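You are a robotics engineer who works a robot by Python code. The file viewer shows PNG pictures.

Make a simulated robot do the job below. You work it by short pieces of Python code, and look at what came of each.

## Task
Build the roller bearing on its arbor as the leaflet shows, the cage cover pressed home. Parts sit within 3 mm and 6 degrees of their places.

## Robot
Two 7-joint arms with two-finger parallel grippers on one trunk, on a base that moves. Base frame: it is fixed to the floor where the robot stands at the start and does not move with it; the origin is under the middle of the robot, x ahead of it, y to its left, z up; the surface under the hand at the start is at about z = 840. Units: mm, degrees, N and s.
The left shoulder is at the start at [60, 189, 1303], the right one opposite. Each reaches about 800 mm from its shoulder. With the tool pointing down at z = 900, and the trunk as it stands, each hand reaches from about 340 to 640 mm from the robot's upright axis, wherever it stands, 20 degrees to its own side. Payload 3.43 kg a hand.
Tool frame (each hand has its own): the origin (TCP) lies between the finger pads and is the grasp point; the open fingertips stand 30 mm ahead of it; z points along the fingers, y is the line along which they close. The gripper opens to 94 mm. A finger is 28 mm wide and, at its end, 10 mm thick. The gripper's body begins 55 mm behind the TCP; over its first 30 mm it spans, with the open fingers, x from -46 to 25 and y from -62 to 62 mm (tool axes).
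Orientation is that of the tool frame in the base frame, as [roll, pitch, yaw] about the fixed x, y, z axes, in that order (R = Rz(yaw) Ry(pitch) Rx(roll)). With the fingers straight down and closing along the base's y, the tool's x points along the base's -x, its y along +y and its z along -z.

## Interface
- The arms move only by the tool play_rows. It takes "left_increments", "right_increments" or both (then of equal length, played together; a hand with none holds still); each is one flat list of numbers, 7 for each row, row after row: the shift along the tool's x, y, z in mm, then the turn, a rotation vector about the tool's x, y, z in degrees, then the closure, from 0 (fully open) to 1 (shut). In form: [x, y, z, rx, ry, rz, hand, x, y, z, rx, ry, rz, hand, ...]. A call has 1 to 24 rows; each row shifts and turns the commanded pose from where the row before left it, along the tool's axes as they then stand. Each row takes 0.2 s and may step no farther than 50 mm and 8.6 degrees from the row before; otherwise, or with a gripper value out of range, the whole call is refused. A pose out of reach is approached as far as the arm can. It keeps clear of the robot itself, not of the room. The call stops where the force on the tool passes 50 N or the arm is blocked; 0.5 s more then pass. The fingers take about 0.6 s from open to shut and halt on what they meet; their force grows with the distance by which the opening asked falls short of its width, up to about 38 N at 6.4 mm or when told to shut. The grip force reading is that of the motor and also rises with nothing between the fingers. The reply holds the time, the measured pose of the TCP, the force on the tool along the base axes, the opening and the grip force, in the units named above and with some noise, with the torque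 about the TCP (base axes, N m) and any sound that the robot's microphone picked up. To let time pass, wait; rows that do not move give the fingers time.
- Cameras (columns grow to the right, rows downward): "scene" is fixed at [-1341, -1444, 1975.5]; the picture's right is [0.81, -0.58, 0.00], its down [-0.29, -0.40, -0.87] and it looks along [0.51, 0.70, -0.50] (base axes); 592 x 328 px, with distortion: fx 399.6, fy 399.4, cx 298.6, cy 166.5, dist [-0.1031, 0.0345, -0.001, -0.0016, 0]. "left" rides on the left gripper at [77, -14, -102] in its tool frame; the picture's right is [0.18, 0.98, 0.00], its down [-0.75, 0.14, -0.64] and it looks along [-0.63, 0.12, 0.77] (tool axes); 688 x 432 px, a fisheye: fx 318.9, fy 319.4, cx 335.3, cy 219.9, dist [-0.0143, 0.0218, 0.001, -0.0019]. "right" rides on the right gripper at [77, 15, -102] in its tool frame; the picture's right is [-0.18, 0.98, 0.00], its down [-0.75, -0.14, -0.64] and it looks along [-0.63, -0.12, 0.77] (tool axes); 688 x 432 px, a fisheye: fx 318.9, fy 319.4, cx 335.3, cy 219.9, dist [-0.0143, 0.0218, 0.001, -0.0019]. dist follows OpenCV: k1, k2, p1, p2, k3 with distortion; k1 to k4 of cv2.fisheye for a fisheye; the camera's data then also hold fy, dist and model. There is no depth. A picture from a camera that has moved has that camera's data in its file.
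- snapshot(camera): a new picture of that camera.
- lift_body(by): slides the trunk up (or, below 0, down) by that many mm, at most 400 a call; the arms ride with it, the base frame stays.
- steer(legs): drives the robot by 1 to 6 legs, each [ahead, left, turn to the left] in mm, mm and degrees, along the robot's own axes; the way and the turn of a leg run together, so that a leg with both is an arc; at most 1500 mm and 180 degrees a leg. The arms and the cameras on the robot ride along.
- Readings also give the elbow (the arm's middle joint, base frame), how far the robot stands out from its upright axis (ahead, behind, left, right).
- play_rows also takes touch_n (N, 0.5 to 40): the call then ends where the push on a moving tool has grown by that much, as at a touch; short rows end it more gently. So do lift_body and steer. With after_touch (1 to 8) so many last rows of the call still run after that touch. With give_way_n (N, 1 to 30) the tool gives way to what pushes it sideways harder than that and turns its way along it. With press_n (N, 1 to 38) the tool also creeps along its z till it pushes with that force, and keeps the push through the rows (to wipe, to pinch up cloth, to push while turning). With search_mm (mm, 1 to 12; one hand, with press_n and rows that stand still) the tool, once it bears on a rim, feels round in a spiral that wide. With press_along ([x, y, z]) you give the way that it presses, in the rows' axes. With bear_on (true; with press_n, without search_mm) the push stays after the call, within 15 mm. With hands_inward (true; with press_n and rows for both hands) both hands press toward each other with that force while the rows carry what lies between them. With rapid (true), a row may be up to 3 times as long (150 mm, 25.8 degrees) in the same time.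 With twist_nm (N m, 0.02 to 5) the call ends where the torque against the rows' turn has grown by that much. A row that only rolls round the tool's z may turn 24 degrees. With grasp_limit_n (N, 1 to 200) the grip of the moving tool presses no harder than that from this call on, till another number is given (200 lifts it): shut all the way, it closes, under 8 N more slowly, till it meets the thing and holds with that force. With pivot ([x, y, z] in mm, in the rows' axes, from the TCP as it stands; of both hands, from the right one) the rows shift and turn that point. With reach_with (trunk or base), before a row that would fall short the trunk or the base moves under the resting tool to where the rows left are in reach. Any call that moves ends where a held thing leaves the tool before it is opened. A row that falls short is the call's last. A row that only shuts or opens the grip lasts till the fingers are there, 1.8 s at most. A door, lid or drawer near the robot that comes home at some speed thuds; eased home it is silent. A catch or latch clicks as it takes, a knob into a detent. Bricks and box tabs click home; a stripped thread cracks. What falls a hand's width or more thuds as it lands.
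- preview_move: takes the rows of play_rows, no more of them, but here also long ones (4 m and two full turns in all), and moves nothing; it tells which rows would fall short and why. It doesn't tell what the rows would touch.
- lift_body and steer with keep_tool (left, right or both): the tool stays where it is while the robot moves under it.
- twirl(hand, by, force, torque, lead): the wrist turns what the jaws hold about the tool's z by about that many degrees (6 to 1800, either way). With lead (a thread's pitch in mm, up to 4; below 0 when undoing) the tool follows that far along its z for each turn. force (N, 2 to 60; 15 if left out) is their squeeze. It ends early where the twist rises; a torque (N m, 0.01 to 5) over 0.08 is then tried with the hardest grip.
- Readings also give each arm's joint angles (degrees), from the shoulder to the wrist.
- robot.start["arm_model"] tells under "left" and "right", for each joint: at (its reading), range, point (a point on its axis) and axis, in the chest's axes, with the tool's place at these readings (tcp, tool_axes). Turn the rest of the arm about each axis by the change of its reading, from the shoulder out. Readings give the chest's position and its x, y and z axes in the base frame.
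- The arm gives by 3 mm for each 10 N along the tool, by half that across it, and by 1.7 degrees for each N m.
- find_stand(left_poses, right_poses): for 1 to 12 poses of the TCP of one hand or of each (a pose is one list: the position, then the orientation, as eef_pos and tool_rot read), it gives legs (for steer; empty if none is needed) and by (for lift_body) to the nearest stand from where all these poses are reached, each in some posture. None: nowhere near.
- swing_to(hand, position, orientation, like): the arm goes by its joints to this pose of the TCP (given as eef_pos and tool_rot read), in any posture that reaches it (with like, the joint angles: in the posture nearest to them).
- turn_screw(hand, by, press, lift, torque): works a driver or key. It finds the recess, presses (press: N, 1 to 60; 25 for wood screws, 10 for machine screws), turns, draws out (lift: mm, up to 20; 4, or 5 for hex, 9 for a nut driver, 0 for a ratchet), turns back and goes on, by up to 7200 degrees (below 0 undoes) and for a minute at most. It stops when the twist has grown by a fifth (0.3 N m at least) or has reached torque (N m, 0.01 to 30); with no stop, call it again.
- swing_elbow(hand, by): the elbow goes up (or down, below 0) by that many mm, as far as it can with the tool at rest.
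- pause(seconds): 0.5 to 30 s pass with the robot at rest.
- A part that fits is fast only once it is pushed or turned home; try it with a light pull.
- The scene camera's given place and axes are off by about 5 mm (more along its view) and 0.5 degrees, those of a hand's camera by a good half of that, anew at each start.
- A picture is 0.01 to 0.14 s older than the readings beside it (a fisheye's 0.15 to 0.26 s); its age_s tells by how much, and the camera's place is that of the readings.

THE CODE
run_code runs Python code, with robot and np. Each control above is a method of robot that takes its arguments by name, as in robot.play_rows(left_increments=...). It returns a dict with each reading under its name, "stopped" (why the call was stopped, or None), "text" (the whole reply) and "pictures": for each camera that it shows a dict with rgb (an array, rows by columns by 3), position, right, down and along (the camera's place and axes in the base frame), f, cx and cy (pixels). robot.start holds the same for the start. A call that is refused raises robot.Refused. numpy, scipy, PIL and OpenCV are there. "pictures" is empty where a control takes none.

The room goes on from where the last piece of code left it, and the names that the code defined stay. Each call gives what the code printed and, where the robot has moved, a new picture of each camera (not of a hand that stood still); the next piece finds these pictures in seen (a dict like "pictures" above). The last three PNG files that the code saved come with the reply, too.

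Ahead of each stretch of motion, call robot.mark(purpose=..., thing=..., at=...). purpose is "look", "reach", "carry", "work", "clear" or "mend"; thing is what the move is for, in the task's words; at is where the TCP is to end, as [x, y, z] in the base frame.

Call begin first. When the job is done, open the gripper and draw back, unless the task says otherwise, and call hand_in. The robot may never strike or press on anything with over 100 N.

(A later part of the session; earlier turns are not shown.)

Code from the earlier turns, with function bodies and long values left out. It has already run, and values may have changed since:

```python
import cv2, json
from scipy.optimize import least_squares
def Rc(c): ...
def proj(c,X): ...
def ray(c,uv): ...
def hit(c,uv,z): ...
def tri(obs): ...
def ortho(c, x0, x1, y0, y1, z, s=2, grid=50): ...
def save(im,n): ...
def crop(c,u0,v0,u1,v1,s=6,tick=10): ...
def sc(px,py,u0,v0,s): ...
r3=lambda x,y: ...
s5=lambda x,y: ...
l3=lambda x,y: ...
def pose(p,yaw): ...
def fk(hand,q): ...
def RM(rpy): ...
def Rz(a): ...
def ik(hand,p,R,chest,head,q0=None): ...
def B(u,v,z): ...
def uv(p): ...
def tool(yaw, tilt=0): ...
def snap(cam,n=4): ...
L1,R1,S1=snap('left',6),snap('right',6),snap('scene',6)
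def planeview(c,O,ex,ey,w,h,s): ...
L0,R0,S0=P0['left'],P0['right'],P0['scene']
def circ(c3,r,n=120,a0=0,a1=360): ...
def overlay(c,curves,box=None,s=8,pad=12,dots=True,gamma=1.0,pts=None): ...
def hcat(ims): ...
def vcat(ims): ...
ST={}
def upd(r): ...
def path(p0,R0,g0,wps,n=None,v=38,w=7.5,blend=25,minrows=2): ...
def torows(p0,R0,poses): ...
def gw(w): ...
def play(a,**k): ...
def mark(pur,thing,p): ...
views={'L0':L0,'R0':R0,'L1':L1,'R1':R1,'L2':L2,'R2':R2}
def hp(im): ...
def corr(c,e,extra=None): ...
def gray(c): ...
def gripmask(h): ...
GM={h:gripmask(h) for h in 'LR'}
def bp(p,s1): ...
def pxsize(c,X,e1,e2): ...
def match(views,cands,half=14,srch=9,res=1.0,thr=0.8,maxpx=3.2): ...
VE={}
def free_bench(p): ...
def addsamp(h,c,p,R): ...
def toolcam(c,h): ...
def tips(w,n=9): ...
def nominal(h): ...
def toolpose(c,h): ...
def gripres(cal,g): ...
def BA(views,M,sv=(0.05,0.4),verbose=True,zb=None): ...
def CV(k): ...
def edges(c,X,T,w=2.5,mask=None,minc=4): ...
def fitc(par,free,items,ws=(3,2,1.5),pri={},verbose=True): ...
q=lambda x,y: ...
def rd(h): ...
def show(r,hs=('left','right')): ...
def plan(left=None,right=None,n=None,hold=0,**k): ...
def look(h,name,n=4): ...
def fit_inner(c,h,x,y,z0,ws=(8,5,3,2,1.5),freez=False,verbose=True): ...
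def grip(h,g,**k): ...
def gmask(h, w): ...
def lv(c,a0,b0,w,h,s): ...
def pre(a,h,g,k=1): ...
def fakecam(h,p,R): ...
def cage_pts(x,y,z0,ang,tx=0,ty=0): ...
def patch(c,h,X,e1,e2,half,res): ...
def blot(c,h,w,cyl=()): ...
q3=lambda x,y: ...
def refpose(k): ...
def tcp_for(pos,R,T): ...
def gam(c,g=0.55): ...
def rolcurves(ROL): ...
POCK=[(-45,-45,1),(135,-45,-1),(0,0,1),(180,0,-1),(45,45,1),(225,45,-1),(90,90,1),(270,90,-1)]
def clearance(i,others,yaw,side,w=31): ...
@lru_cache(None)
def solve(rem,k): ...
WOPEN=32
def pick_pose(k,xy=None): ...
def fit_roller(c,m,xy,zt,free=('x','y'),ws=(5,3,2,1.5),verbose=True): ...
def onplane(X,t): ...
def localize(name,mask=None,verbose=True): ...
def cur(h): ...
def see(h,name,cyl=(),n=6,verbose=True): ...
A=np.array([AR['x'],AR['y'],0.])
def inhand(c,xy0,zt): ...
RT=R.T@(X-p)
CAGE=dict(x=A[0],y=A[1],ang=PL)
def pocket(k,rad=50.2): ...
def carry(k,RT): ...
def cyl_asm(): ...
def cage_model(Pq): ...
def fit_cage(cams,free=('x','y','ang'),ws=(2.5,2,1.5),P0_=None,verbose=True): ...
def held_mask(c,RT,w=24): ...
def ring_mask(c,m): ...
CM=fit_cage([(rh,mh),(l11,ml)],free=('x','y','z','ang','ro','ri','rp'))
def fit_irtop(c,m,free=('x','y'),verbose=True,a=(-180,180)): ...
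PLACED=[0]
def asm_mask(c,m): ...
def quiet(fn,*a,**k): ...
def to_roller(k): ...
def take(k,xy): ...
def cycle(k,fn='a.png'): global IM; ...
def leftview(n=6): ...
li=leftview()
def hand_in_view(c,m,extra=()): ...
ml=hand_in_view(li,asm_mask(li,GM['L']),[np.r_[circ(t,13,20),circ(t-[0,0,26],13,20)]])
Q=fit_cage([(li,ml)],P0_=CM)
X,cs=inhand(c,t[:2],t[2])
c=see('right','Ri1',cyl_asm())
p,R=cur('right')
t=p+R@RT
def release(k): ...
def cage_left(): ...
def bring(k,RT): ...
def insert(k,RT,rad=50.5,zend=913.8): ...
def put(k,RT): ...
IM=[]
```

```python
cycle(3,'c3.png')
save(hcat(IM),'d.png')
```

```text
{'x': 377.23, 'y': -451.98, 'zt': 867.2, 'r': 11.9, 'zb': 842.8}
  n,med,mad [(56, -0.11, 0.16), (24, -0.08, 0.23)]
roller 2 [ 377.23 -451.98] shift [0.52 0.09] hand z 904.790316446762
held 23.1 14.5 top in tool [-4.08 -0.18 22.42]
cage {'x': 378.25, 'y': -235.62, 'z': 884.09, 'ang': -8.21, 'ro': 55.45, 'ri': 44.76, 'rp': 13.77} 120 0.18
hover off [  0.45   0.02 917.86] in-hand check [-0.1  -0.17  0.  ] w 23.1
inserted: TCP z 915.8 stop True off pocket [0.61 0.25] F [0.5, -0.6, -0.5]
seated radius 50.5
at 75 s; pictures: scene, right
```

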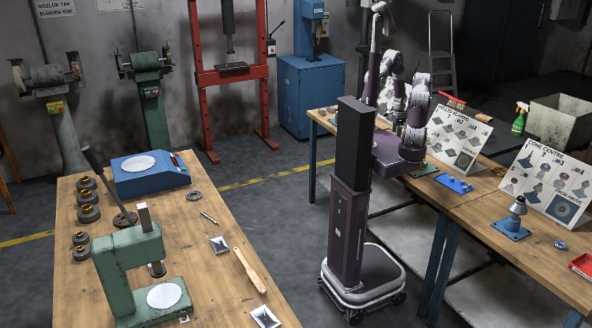

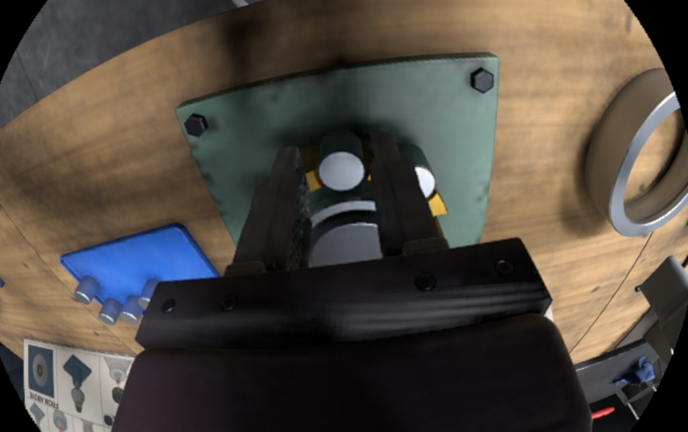

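```python
def sheet(IM): return vcat([hcat(IM[:3]),hcat(IM[3:])]) if len(IM)>3 else hcat(IM)
def cycle(k,fn='a.png'):
    global IM; IM=[]
    try:
        xy=to_roller(k); RT=take(k,xy); globals()['RT']=RT; bring(k,RT); put(k,RT)
    finally:
        if IM: save(sheet(IM),fn)
cycle(4,'a.png'); cycle(5,'b.png')
```

```text
{'x': 415.12, 'y': -454.86, 'zt': 867.2, 'r': 11.9, 'zb': 842.8}
  n,med,mad [(46, -0.37, 0.37), (40, -0.59, 0.62)]
roller 3 [ 415.12 -454.86] shift [ 0.36 -0.01] hand z 907.1274655791793
held 23.1 15.0 top in tool [ 3.61 -0.49 21.26]
cage {'x': 379.39, 'y': -235.47, 'z': 884.09, 'ang': -8.1, 'ro': 55.45, 'ri': 44.76, 'rp': 13.77} 117 0.18
hover off [ -1.57   1.52 913.27] in-hand check [-0.36  0.85  0.  ] w 23.1
cage {'x': 378.96, 'y': -234.8, 'z': 884.09, 'ang': -7.84, 'ro': 55.45, 'ri': 44.76, 'rp': 13.77} 92 0.22
inserted: TCP z 929.6 stop True off pocket [ 1.38 -0.89] F [-0.8, 0.2, -0.4]
Traceback (most recent call last):
  File "code57", line 9, in <module>
    cycle(4,'a.png'); cycle(5,'b.png')
    ~~~~~^^^^^^^^^^^
  File "code57", line 6, in cycle
    xy=to_roller(k); RT=take(k,xy); globals()['RT']=RT; bring(k,RT); put(k,RT)
                                                                     ~~~^^^^^^
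  File "code55", line 28, in put
    assert p[2]<917.5
           ^^^^^^^^^^
AssertionError
at 84 s; pictures: scene, right, a.png
```

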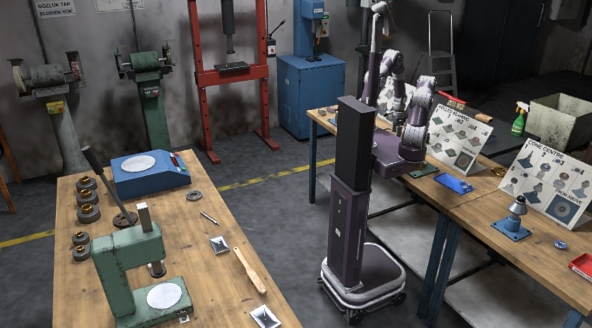

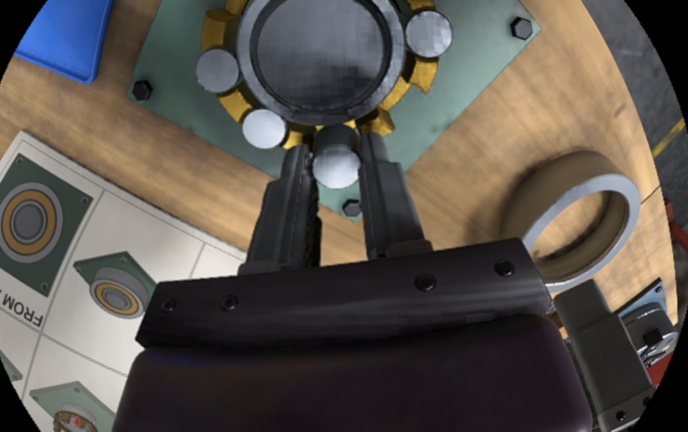

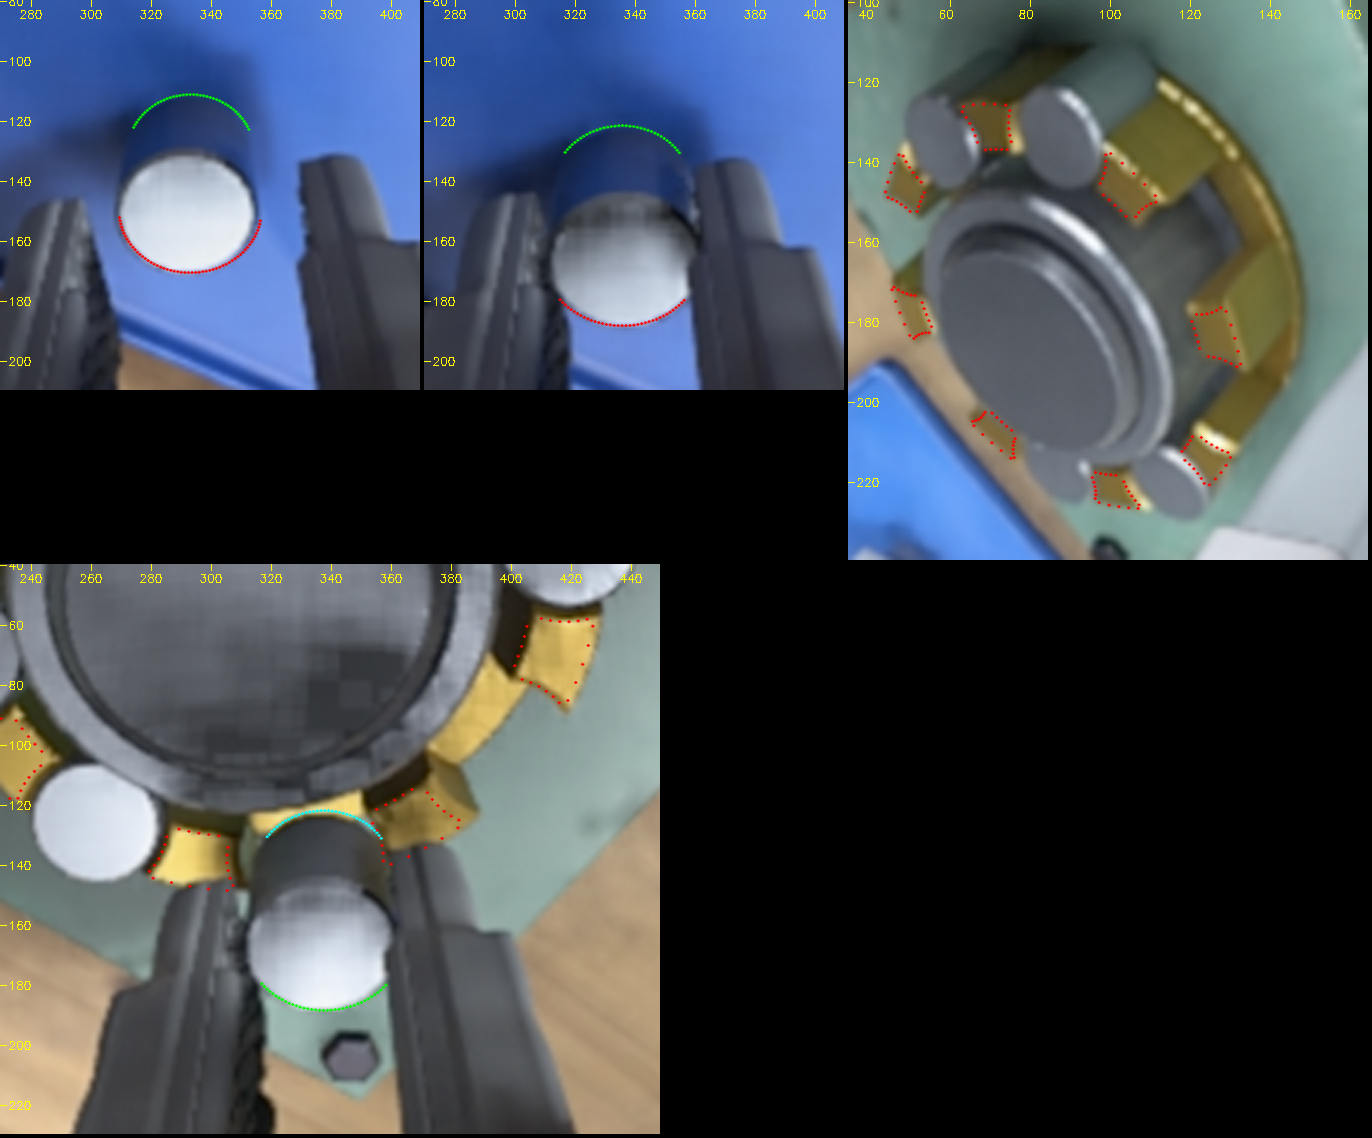

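```python
c=see('right','Ri4',cyl_asm()); p,R=cur('right'); t=p+R@RT
X,cs=inhand(c,t[:2],t[2]); print('in-hand',X-t)
Q=fit_cage([(c,asm_mask(c,held_mask(c,RT)))],P0_=dict(CM,**CAGE))
CAGE.update(x=Q['x'],y=Q['y'],ang=Q['ang']); print('off',X-pocket(4,50.5))
save(overlay(c,[cage_model(Q)[0]]+cs+[circ(pocket(4,50.5)+[0,0,884],12,40)],box=[230,60,450,210],s=5,gamma=0.75),'a.png')
```

```text
loc Ri4 53 [-0.    0.   -0.    0.21  0.48 -0.31] sd [0.23 0.27 0.15] med 0.22
in-hand [-0.03 -0.09  0.  ]
cage {'x': 379.71, 'y': -235.35, 'z': 884.09, 'ang': -8.89, 'ro': 55.45, 'ri': 44.76, 'rp': 13.77} 84 0.19
off [  0.54  -0.61 908.34]
at 84 s; pictures: a.png
```

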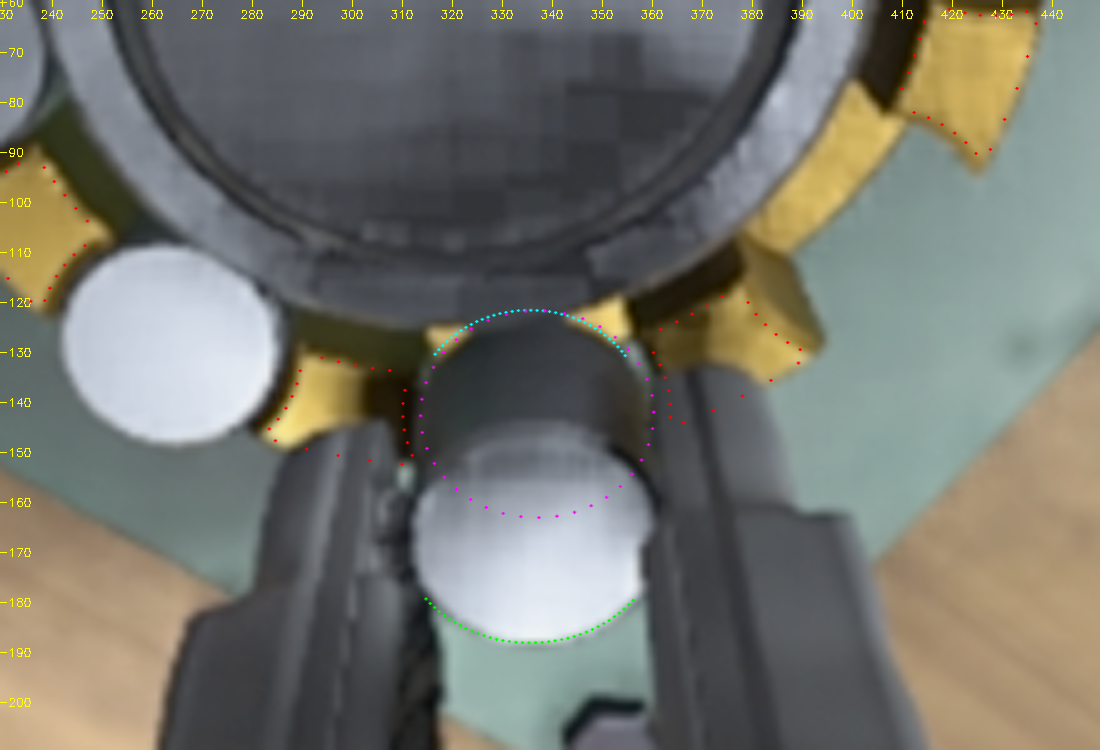

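```python
p,R=cur('right'); t=pocket(4,50.5)-R@RT; t[2]=913.8
mark("mend","roller",t)
r=play(plan(right=[(np.r_[t[:2],p[2]-0.5],R,None),(t,R,None)],v=4,blend=1),touch_n=6)
c=see('right','Ri4',cyl_asm()); p,R=cur('right'); print(p,p+R@RT-pocket(4,50.4))
IM=[]
if p[2]<917.5: release(4); save(hcat(IM),'a.png')
```

```text
STOPPED: stopped in row 6 (right hand): the force on the tool changed by as much as was asked; the commanded pose now lies on the row's line, as far along as the tool got
right xyz [ 423.84 -202.49  915.92] uv [ 451.45 -129.76] rpy [ 179.99   -0.06 -142.84] rd-cam [-0.54 -1.21 -0.62] 
   F [0.3, -0.3, -0.8] T [-0.06, -0.07, 0.01] w 23.1 g 14.1 q [-40.3, 36.6, 30.3, 87.3, 0.0, 25.7, -6.1]
  > stops so far: 1, the hardest at 52 N
  > stopped in row 6 (right hand): the force on the tool changed by as much as was asked; the commanded pose now lies on the row's line, as far along as the tool got
t 86.5 chest z 1191.6
loc Ri4 44 [ 0.    0.05 -0.08 -0.51 -0.64 -0.06] sd [0.25 0.3  0.15] med 0.19
[ 423.23 -203.17  915.7 ] [  0.19  -0.12 894.45]
seated radius 50.5
at 87 s; pictures: scene, right, a.png
```

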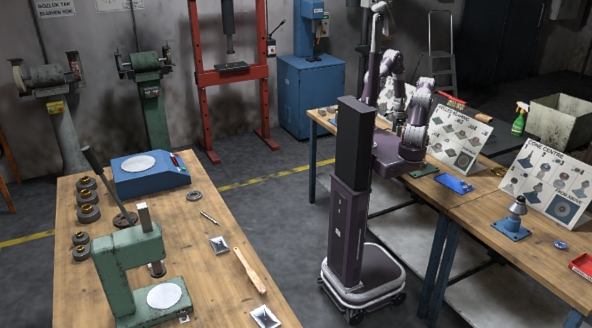

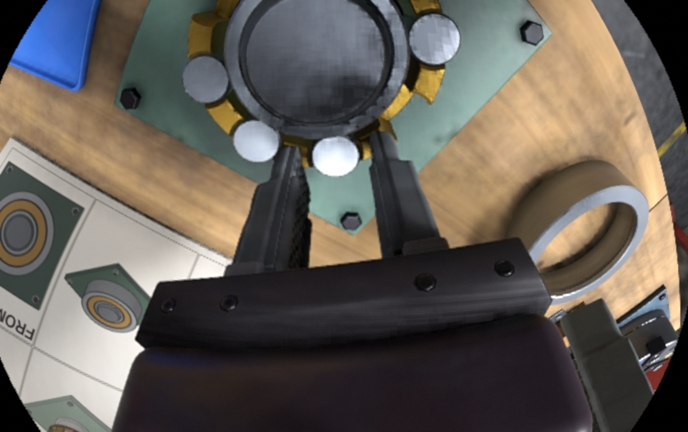

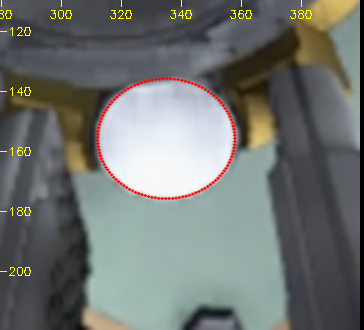

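```python
_plan=plan
def plan(left=None,right=None,n=None,hold=0,**k):
    return _plan(left,right,n,3 if hold==1 else hold,**k)
cycle(5,'a.png')
```

```text
{'x': 388.32, 'y': -552.95, 'zt': 867.2, 'r': 11.9, 'zb': 842.8}
  n,med,mad [(53, -0.35, 0.35), (37, -0.19, 0.23)]
roller 6 [ 388.32 -552.95] shift [-0.28  0.65] hand z 904.2115724829525
held 23.2 14.7 top in tool [-3.11 -0.22 22.84]
cage {'x': 379.18, 'y': -236.32, 'z': 884.09, 'ang': -8.83, 'ro': 55.45, 'ri': 44.76, 'rp': 13.77} 118 0.22
hover off [ -0.95  -1.43 914.89] in-hand check [0.39 0.01 0.  ] w 23.2
inserted: TCP z 929.9 stop True off pocket [1.   0.78] F [-1.7, 1.2, -0.8]
Traceback (most recent call last):
  File "code60", line 5, in <module>
    cycle(5,'a.png')
    ~~~~~^^^^^^^^^^^
  File "code57", line 6, in cycle
    xy=to_roller(k); RT=take(k,xy); globals()['RT']=RT; bring(k,RT); put(k,RT)
                                                                     ~~~^^^^^^
  File "code55", line 28, in put
    assert p[2]<917.5
           ^^^^^^^^^^
AssertionError
at 97 s; pictures: scene, right, a.png
```

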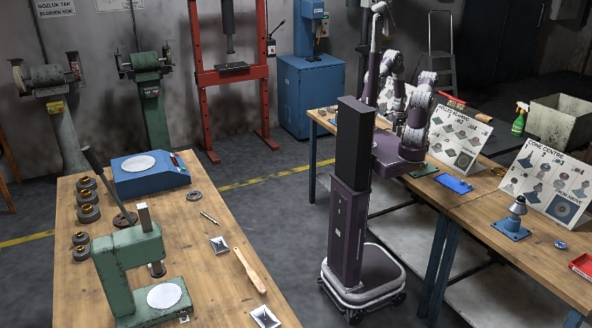

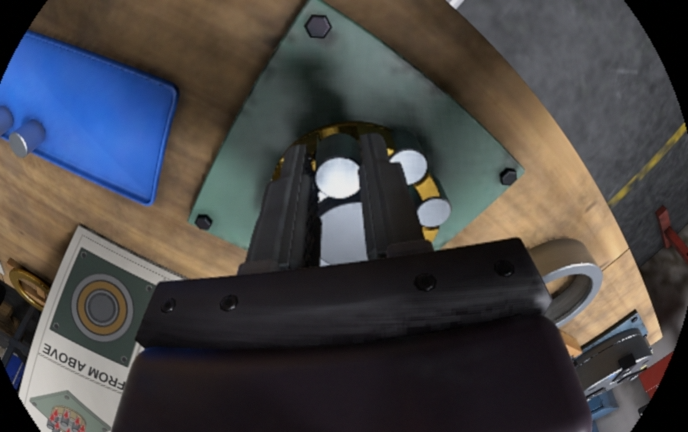

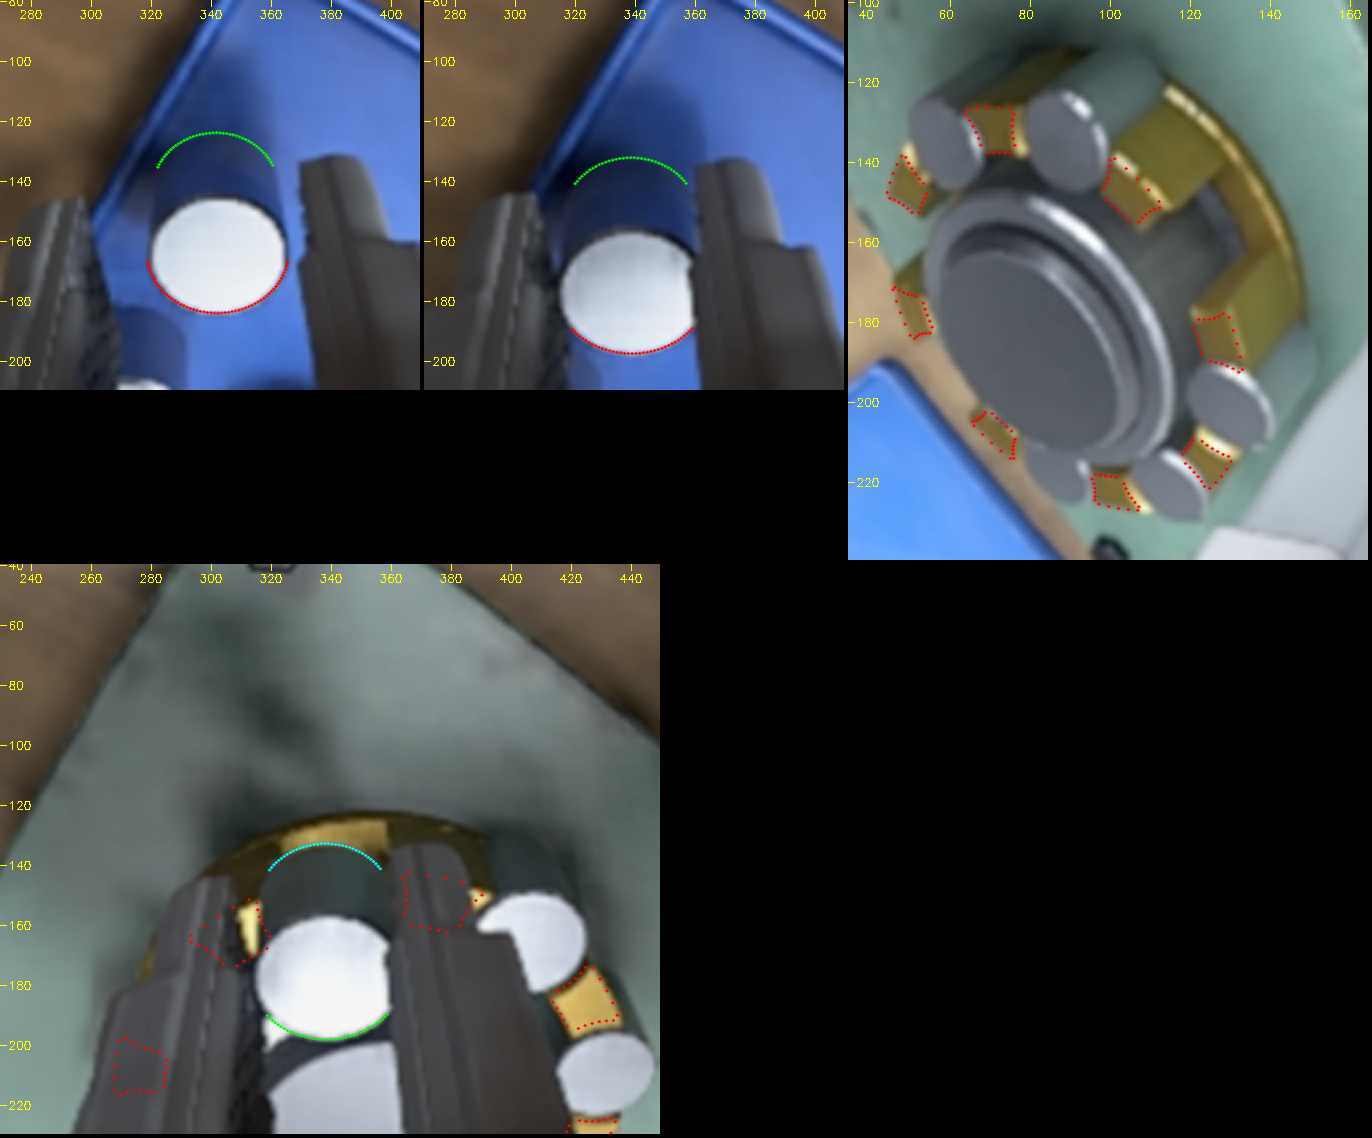

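```python
c=CV('Ri5'); p,R=cur('right'); t=p+R@RT; X,cs=inhand(c,t[:2],t[2]); print('in-hand',X-t)
li=leftview(); ml=hand_in_view(li,asm_mask(li,GM['L']))
Q=fit_cage([(li,ml),(c,asm_mask(c,held_mask(c,RT)))],P0_=dict(CM,**CAGE))
CAGE.update(x=Q['x'],y=Q['y'],ang=Q['ang']); off=(X-pocket(5,50.5))*[1,1,0]; print('off',off)
if np.linalg.norm(off)<2.5:
    t=p-0.9*off; t[2]=913.8
    mark("mend","roller",t)
    r=play(plan(right=[(np.r_[t[:2],p[2]-0.5],R,None),(t,R,None)],v=4,blend=1),touch_n=8)
    c=see('right','Ri5',cyl_asm()); p,R=cur('right'); print(p,p+R@RT-pocket(5,50.4))
    IM=[]
    if p[2]<917.5: release(5); save(hcat(IM),'a.png')
```

```text
in-hand [0.18 0.31 0.  ]
cage {'x': 379.07, 'y': -235.7, 'z': 884.09, 'ang': -8.93, 'ro': 55.45, 'ri': 44.76, 'rp': 13.77} 127 0.24
off [1.42 0.46 0.  ]
right xyz [ 335.87 -266.38  915.22] uv [ 375.23 -207.3 ] rpy [ 179.95    0.02 -143.92] rd-cam [-0.67 -1.22  1.48] 
   F [1.2, -1.3, 3.3] T [-0.1, -0.09, 0.0] w 23.2 g 15.3 q [-38.4, 21.7, 40.9, 107.9, 0.4, 9.3, -7.4]
  > stops so far: 1, the hardest at 52 N
t 98.1 chest z 1193.5
loc Ri5 34 [ 0.04  0.   -0.06 -0.58 -0.96  1.48] sd [0.25 0.34 0.25] med 0.25
[ 335.32 -267.35  916.72] [ -0.37  -0.28 893.88]
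seated radius 51.9
at 99 s; pictures: scene, right, a.png
```

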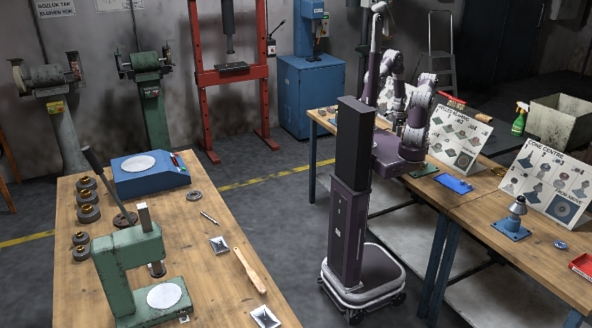

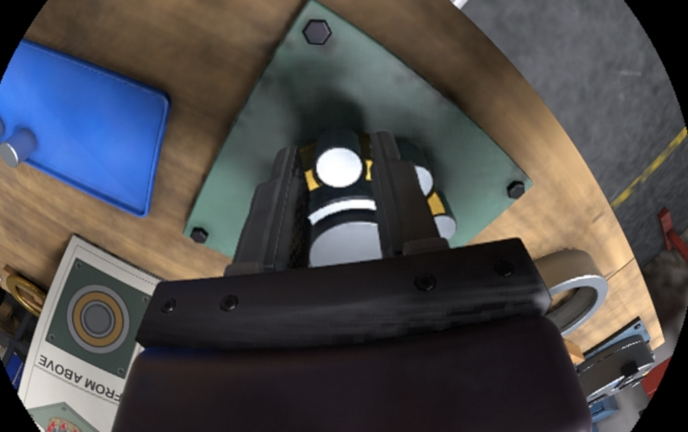

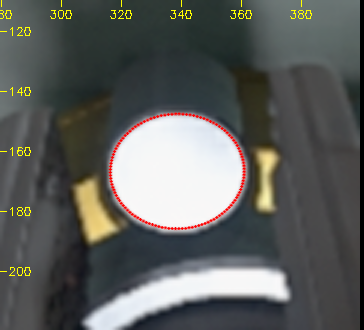

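```python
def insert(k,RT,rad=50.5,zend=913.8):
    p,R=cur('right'); e=(p+R@RT-pocket(k,51.5))*[1,1,0]
    t=p+(pocket(k,rad)-pocket(k,51.5))-0.6*e-[0.8,0,0]; t[2]=zend
    mark("carry","roller",t)
    return play(plan(right=[(np.r_[t[:2],p[2]-2.5],R,None),(t,R,None)],v=5,blend=1.5),touch_n=8)
cycle(6,'a.png')
```

```text
{'x': 432.32, 'y': -507.93, 'zt': 867.2, 'r': 11.9, 'zb': 842.8}
  n,med,mad [(57, -0.31, 0.32), (24, -0.31, 0.33)]
roller 5 [ 432.32 -507.93] shift [ 1.11 -0.59] hand z 902.2274007631495
held 23.2 15.0 top in tool [ 3.46 -0.7  24.15]
cage {'x': 378.5, 'y': -235.69, 'z': 884.09, 'ang': -8.6, 'ro': 55.45, 'ri': 44.76, 'rp': 13.77} 114 0.24
hover off [ -0.22   0.16 913.94] in-hand check [-0.56  0.61  0.  ] w 23.2
cage {'x': 379.63, 'y': -235.32, 'z': 884.09, 'ang': -8.69, 'ro': 55.45, 'ri': 44.76, 'rp': 13.77} 89 0.23
inserted: TCP z 915.7 stop False off pocket [ 0.57 -0.02] F [3.0, 0.2, 5.4]
seated radius 50.1
at 109 s; pictures: scene, right, a.png
```

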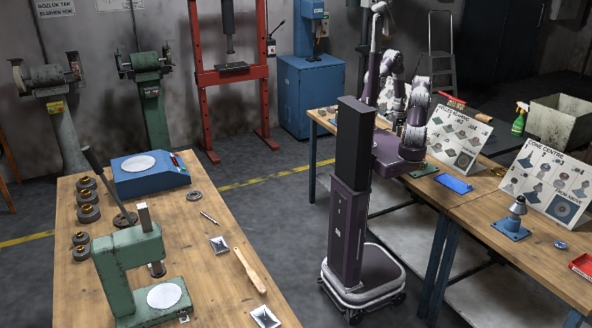

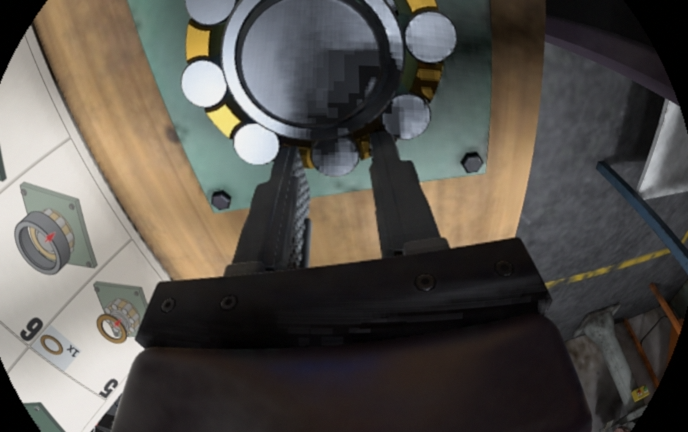

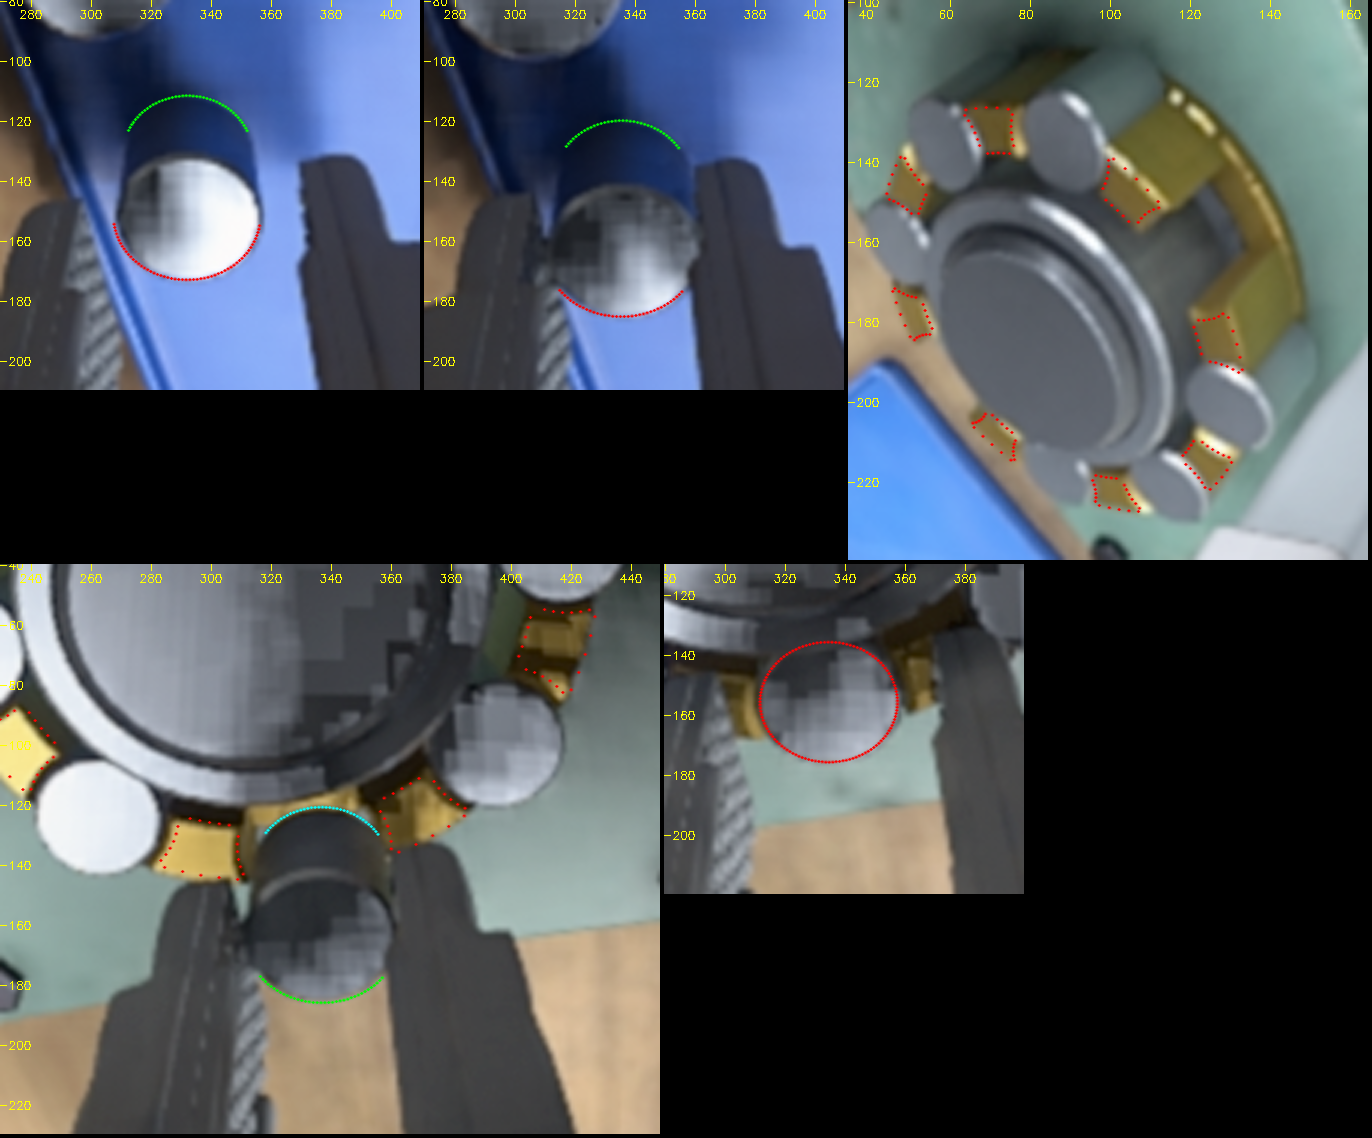

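```python
SIDE=[]
def side(): SIDE.append((cur('right'),leftview(4),snap('scene',6),list(ST['right_joint angles']),ST['right_width']))
side()
def cage_left():
    side()
    li=leftview(); Q=fit_cage([(li,asm_mask(li,GM['L']))],P0_=dict(CM,**CAGE),ws=(3,2,1.5,1.5))
    IM.append(overlay(li,[cage_model(Q)[0]],box=[35,100,165,240],s=4,gamma=.75))
    assert np.hypot(Q['x']-A[0],Q['y']-A[1])<2.2 and abs(Q['ang']-CAGE['ang'])<2.5
    CAGE.update(x=Q['x']+0.6,y=Q['y']+0.4,ang=Q['ang'])
cycle(7,'a.png')
side()
```

```text
{'x': 430.49, 'y': -552.32, 'zt': 867.2, 'r': 11.9, 'zb': 842.8}
  n,med,mad [(44, -0.22, 0.3), (26, -0.09, 0.2)]
roller 7 [ 430.49 -552.32] shift [0.29 0.68] hand z 900.1908030969007
held 23.4 15.4 top in tool [-3.57 -0.41 24.51]
cage {'x': 378.65, 'y': -235.65, 'z': 884.09, 'ang': -8.69, 'ro': 55.45, 'ri': 44.76, 'rp': 13.77} 112 0.23
hover off [  1.12  -1.95 913.23] in-hand check [-0.12  0.18  0.  ] w 23.4
inserted: TCP z 915.9 stop False off pocket [-0.32 -0.15] F [2.1, -0.1, 6.0]
seated radius 50.6
at 121 s; pictures: scene, right, a.png
```

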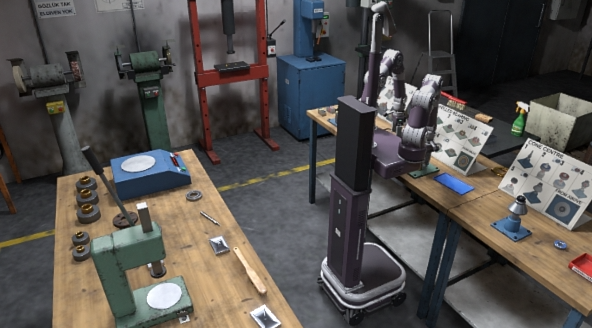

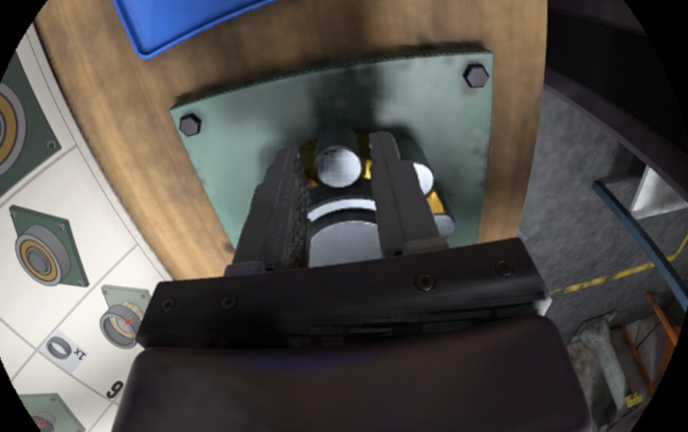

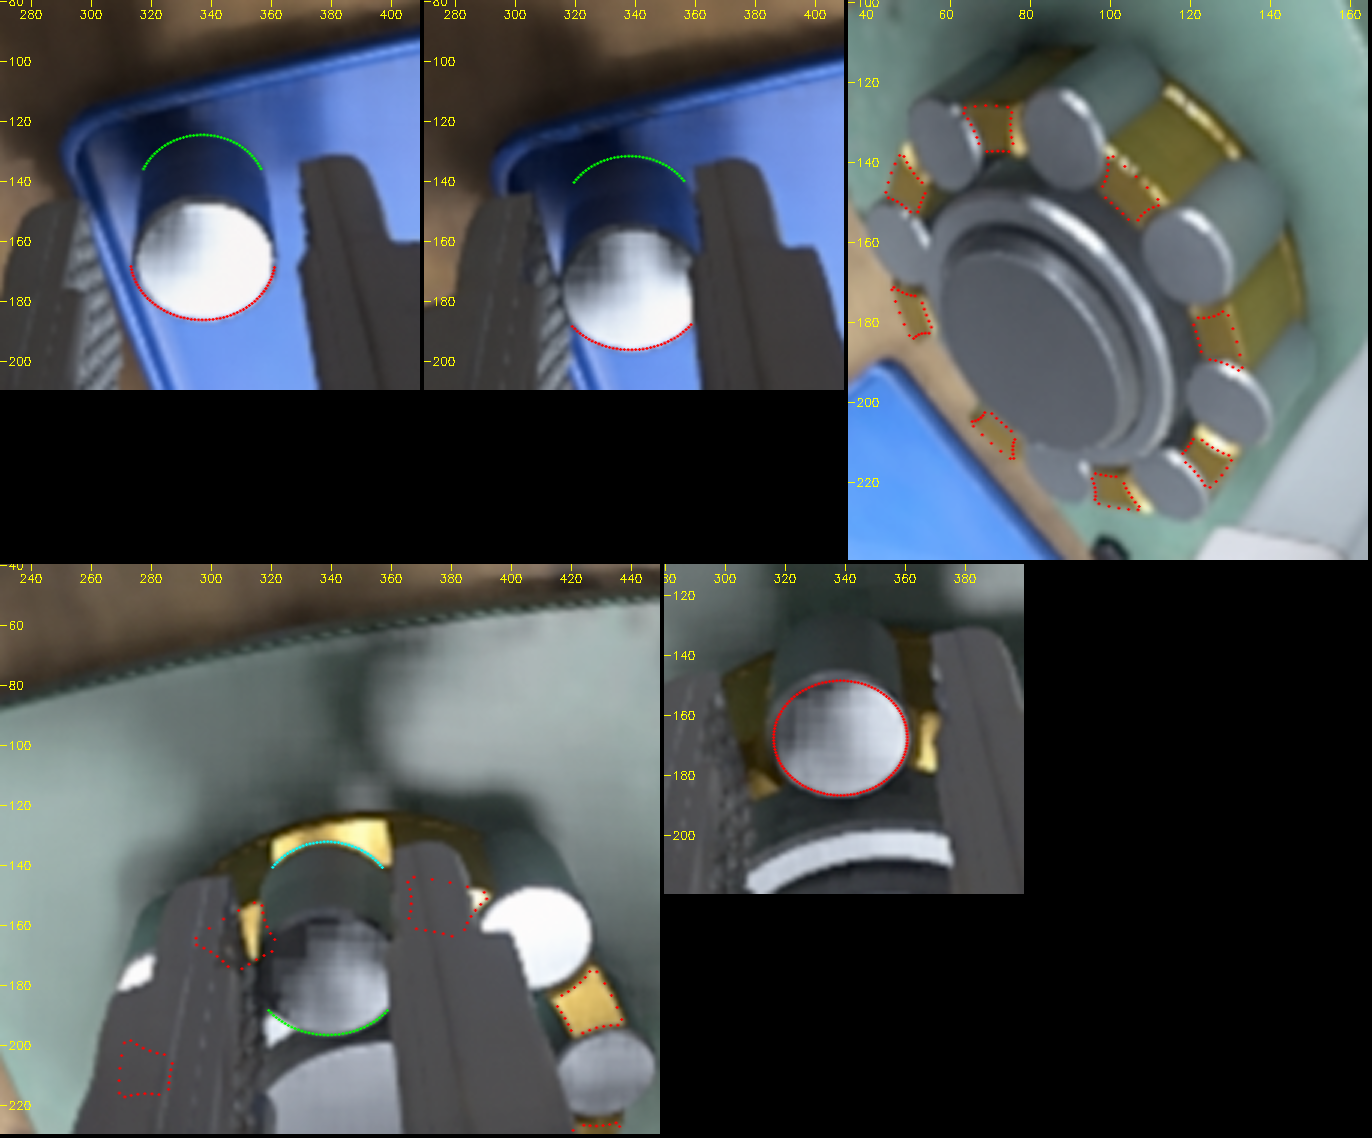

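```python
def boxedges(bx,p,R,n=8):
    out=[]
    for ax in range(3):
        o=[a for a in range(3) if a!=ax]
        for i in bx[o[0]]:
            for j in bx[o[1]]:
                X=np.zeros((n,3)); X[:,ax]=np.linspace(*bx[ax],n); X[:,o[0]]=i; X[:,o[1]]=j; out.append(X)
    return np.concatenate(out)@R.T+p
def tcirc(z,rad,p,R,n=30): return circ([0,0,z],rad,n)@R.T+p
def handcurves(p,R): return [boxedges([(-46,25),(-62,62),(-85,-55)],p,R),boxedges([(62,97),(-5,35),(-125,-95)],p,R,4),np.r_[tcirc(-135,40,p,R),tcirc(-205,40,p,R)],np.array([[0,0,z] for z in range(-240,31,10)])@R.T+p]
# correct the scene camera from known points
kp=np.array([np.r_[A[:2],896.1],[286.9,-302,856],[313,-143,856],[446.5,-329,856],[594.3,-53.8,838.3],[528,-466,838.3],[399.3,26,876.1],[638.6,14.9,876.5]])
kq=np.array([sc(733,247,270,110,5),sc(724,325,270,110,5),sc(632,262,270,110,5),sc(835,290,270,110,5),sc(90,458,405,95,9),sc(547,724,405,95,9),sc(578,173,270,110,5),sc(708,127,270,110,5)])
s=least_squares(lambda e:np.r_[(proj(corr(S0,e),kp)-kq).ravel()/0.5,e/np.array([.5,.5,.5,5,5,10])],np.zeros(6)); ES=s.x; print(ES,s.fun[:16]*.5)
ims=[overlay(corr(S0,ES),handcurves(*toolpose(R0,'R')),s=12,pad=6),overlay(corr(S1,ES),handcurves(*toolpose(R1,'R')),s=12,pad=6),overlay(corr(SIDE[1][2],ES),handcurves(*SIDE[1][0]),s=12,pad=6)]
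save(hcat(ims),'a.png')
def rotview(c,target,fov=50,n=700):
    z=np.array(target)-c['position']; z/=np.linalg.norm(z); x=np.cross(z,[0,0,1.]); x/=np.linalg.norm(x); y=np.cross(z,x); f=n/2/np.tan(np.radians(fov/2))
    a,b=np.meshgrid(np.arange(n)-n/2,np.arange(n)-n/2); X=c['position']+(a[...,None]*x+b[...,None]*y)/f*300+z*300; q=proj(c,X).astype(np.float32)
    return dict(position=c['position'],right=x,down=y,along=z,f=f,fy=f,cx=n/2,cy=n/2,dist=np.zeros(5),model='radial',rgb=cv2.remap(c['rgb'],q[...,0],q[...,1],cv2.INTER_CUBIC))
ims=[]
for c,(p,R) in((CV('L9'),refpose('R3')),(SIDE[1][1],SIDE[1][0])):
    v=rotview(c,p+[0,0,110],40); ims.append(overlay(v,handcurves(p,R),box=[0,0,700,700],s=1,gamma=.7))
save(hcat(ims),'b.png')
```

```text
[ 0.39  0.32  0.64  1.19 -1.99  7.92] [ 0.62 -0.6   0.23 -0.36  0.05 -0.24 -0.28 -0.09  0.08  0.48 -0.82  0.49 -0.1   0.16  0.32  0.1 ]
at 121 s; pictures: a.png, b.png
```

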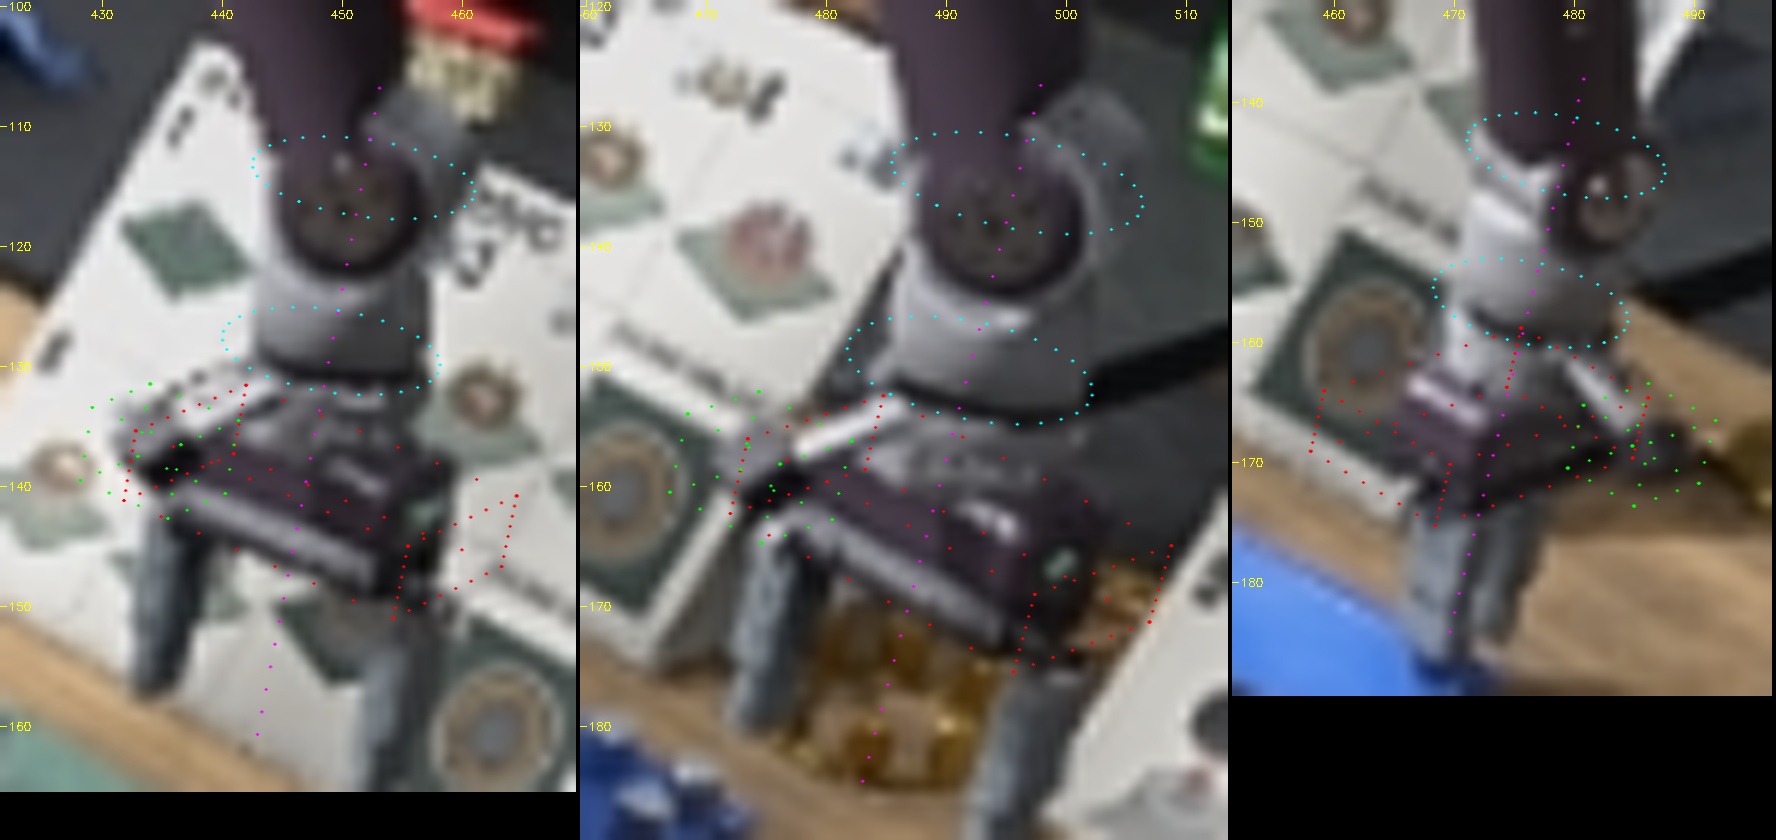

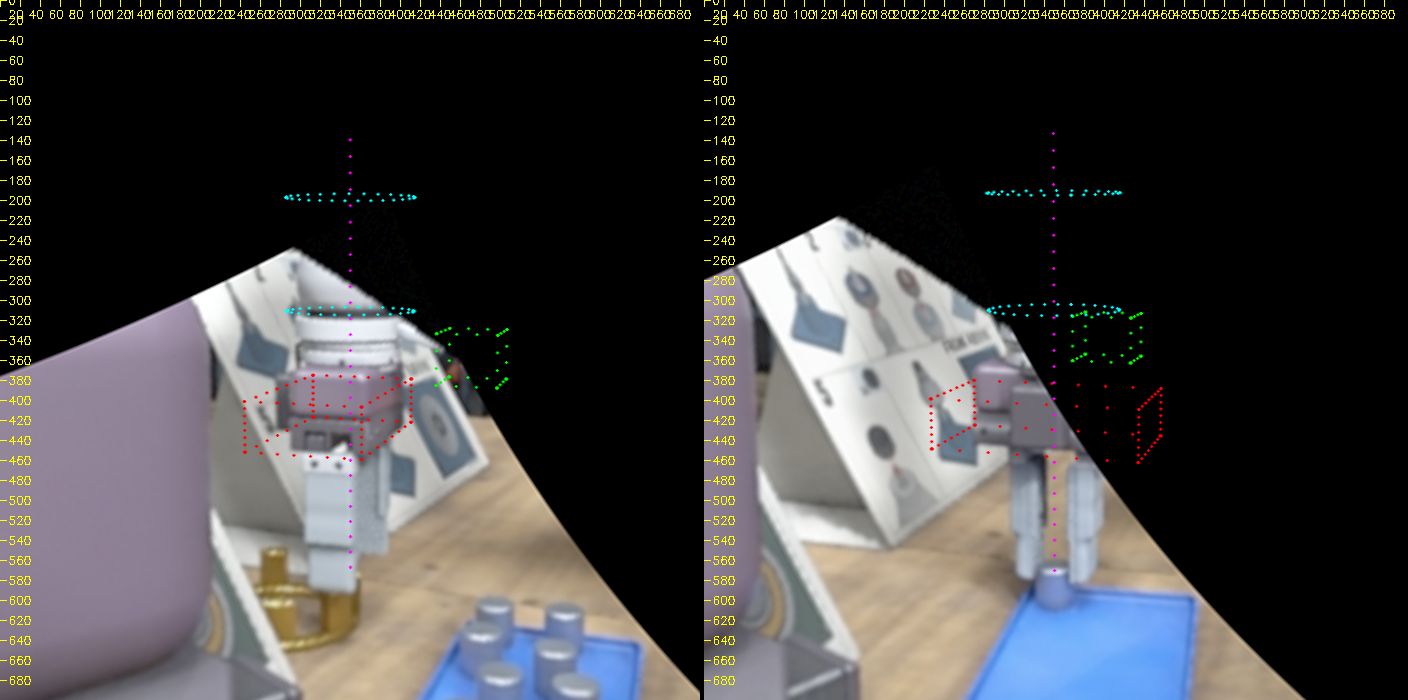

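```python
cv0=np.array([733.7,-581.2,850])
ims=[]
for k in views:
    c=CV(k)
    if (cv0-c['position'])@c['along']<0: continue
    qq=proj(c,circ(cv0,50,12)); ok=(qq[:,0]>0)&(qq[:,0]<687)&(qq[:,1]>0)&(qq[:,1]<431)
    if ok.sum()<6: continue
    vis=gmask(k[0],30)[qq[ok,1].astype(int),qq[ok,0].astype(int)].sum()
    if vis>=5:
        print(k,vis,round(np.linalg.norm(cv0-c['position']))); v=rotview(c,cv0+[-30,0,40],55,380); im=v['rgb'].copy(); cv2.putText(im,k,(5,20),0,.7,(255,255,0),2); ims.append(im)
save(vcat([hcat(ims[i:i+4]) for i in range(0,len(ims),4)][:4]),'a.png')
```

```text
L0 12 859
Rp4 5 429
Rg4 5 420
Rh4 6 546
Rh5 12 576
Ri5 12 570
Rj5 12 570
Rp6 6 362
Rg6 6 356
Rp7 11 366
Rg7 11 361
at 121 s; pictures: a.png
```

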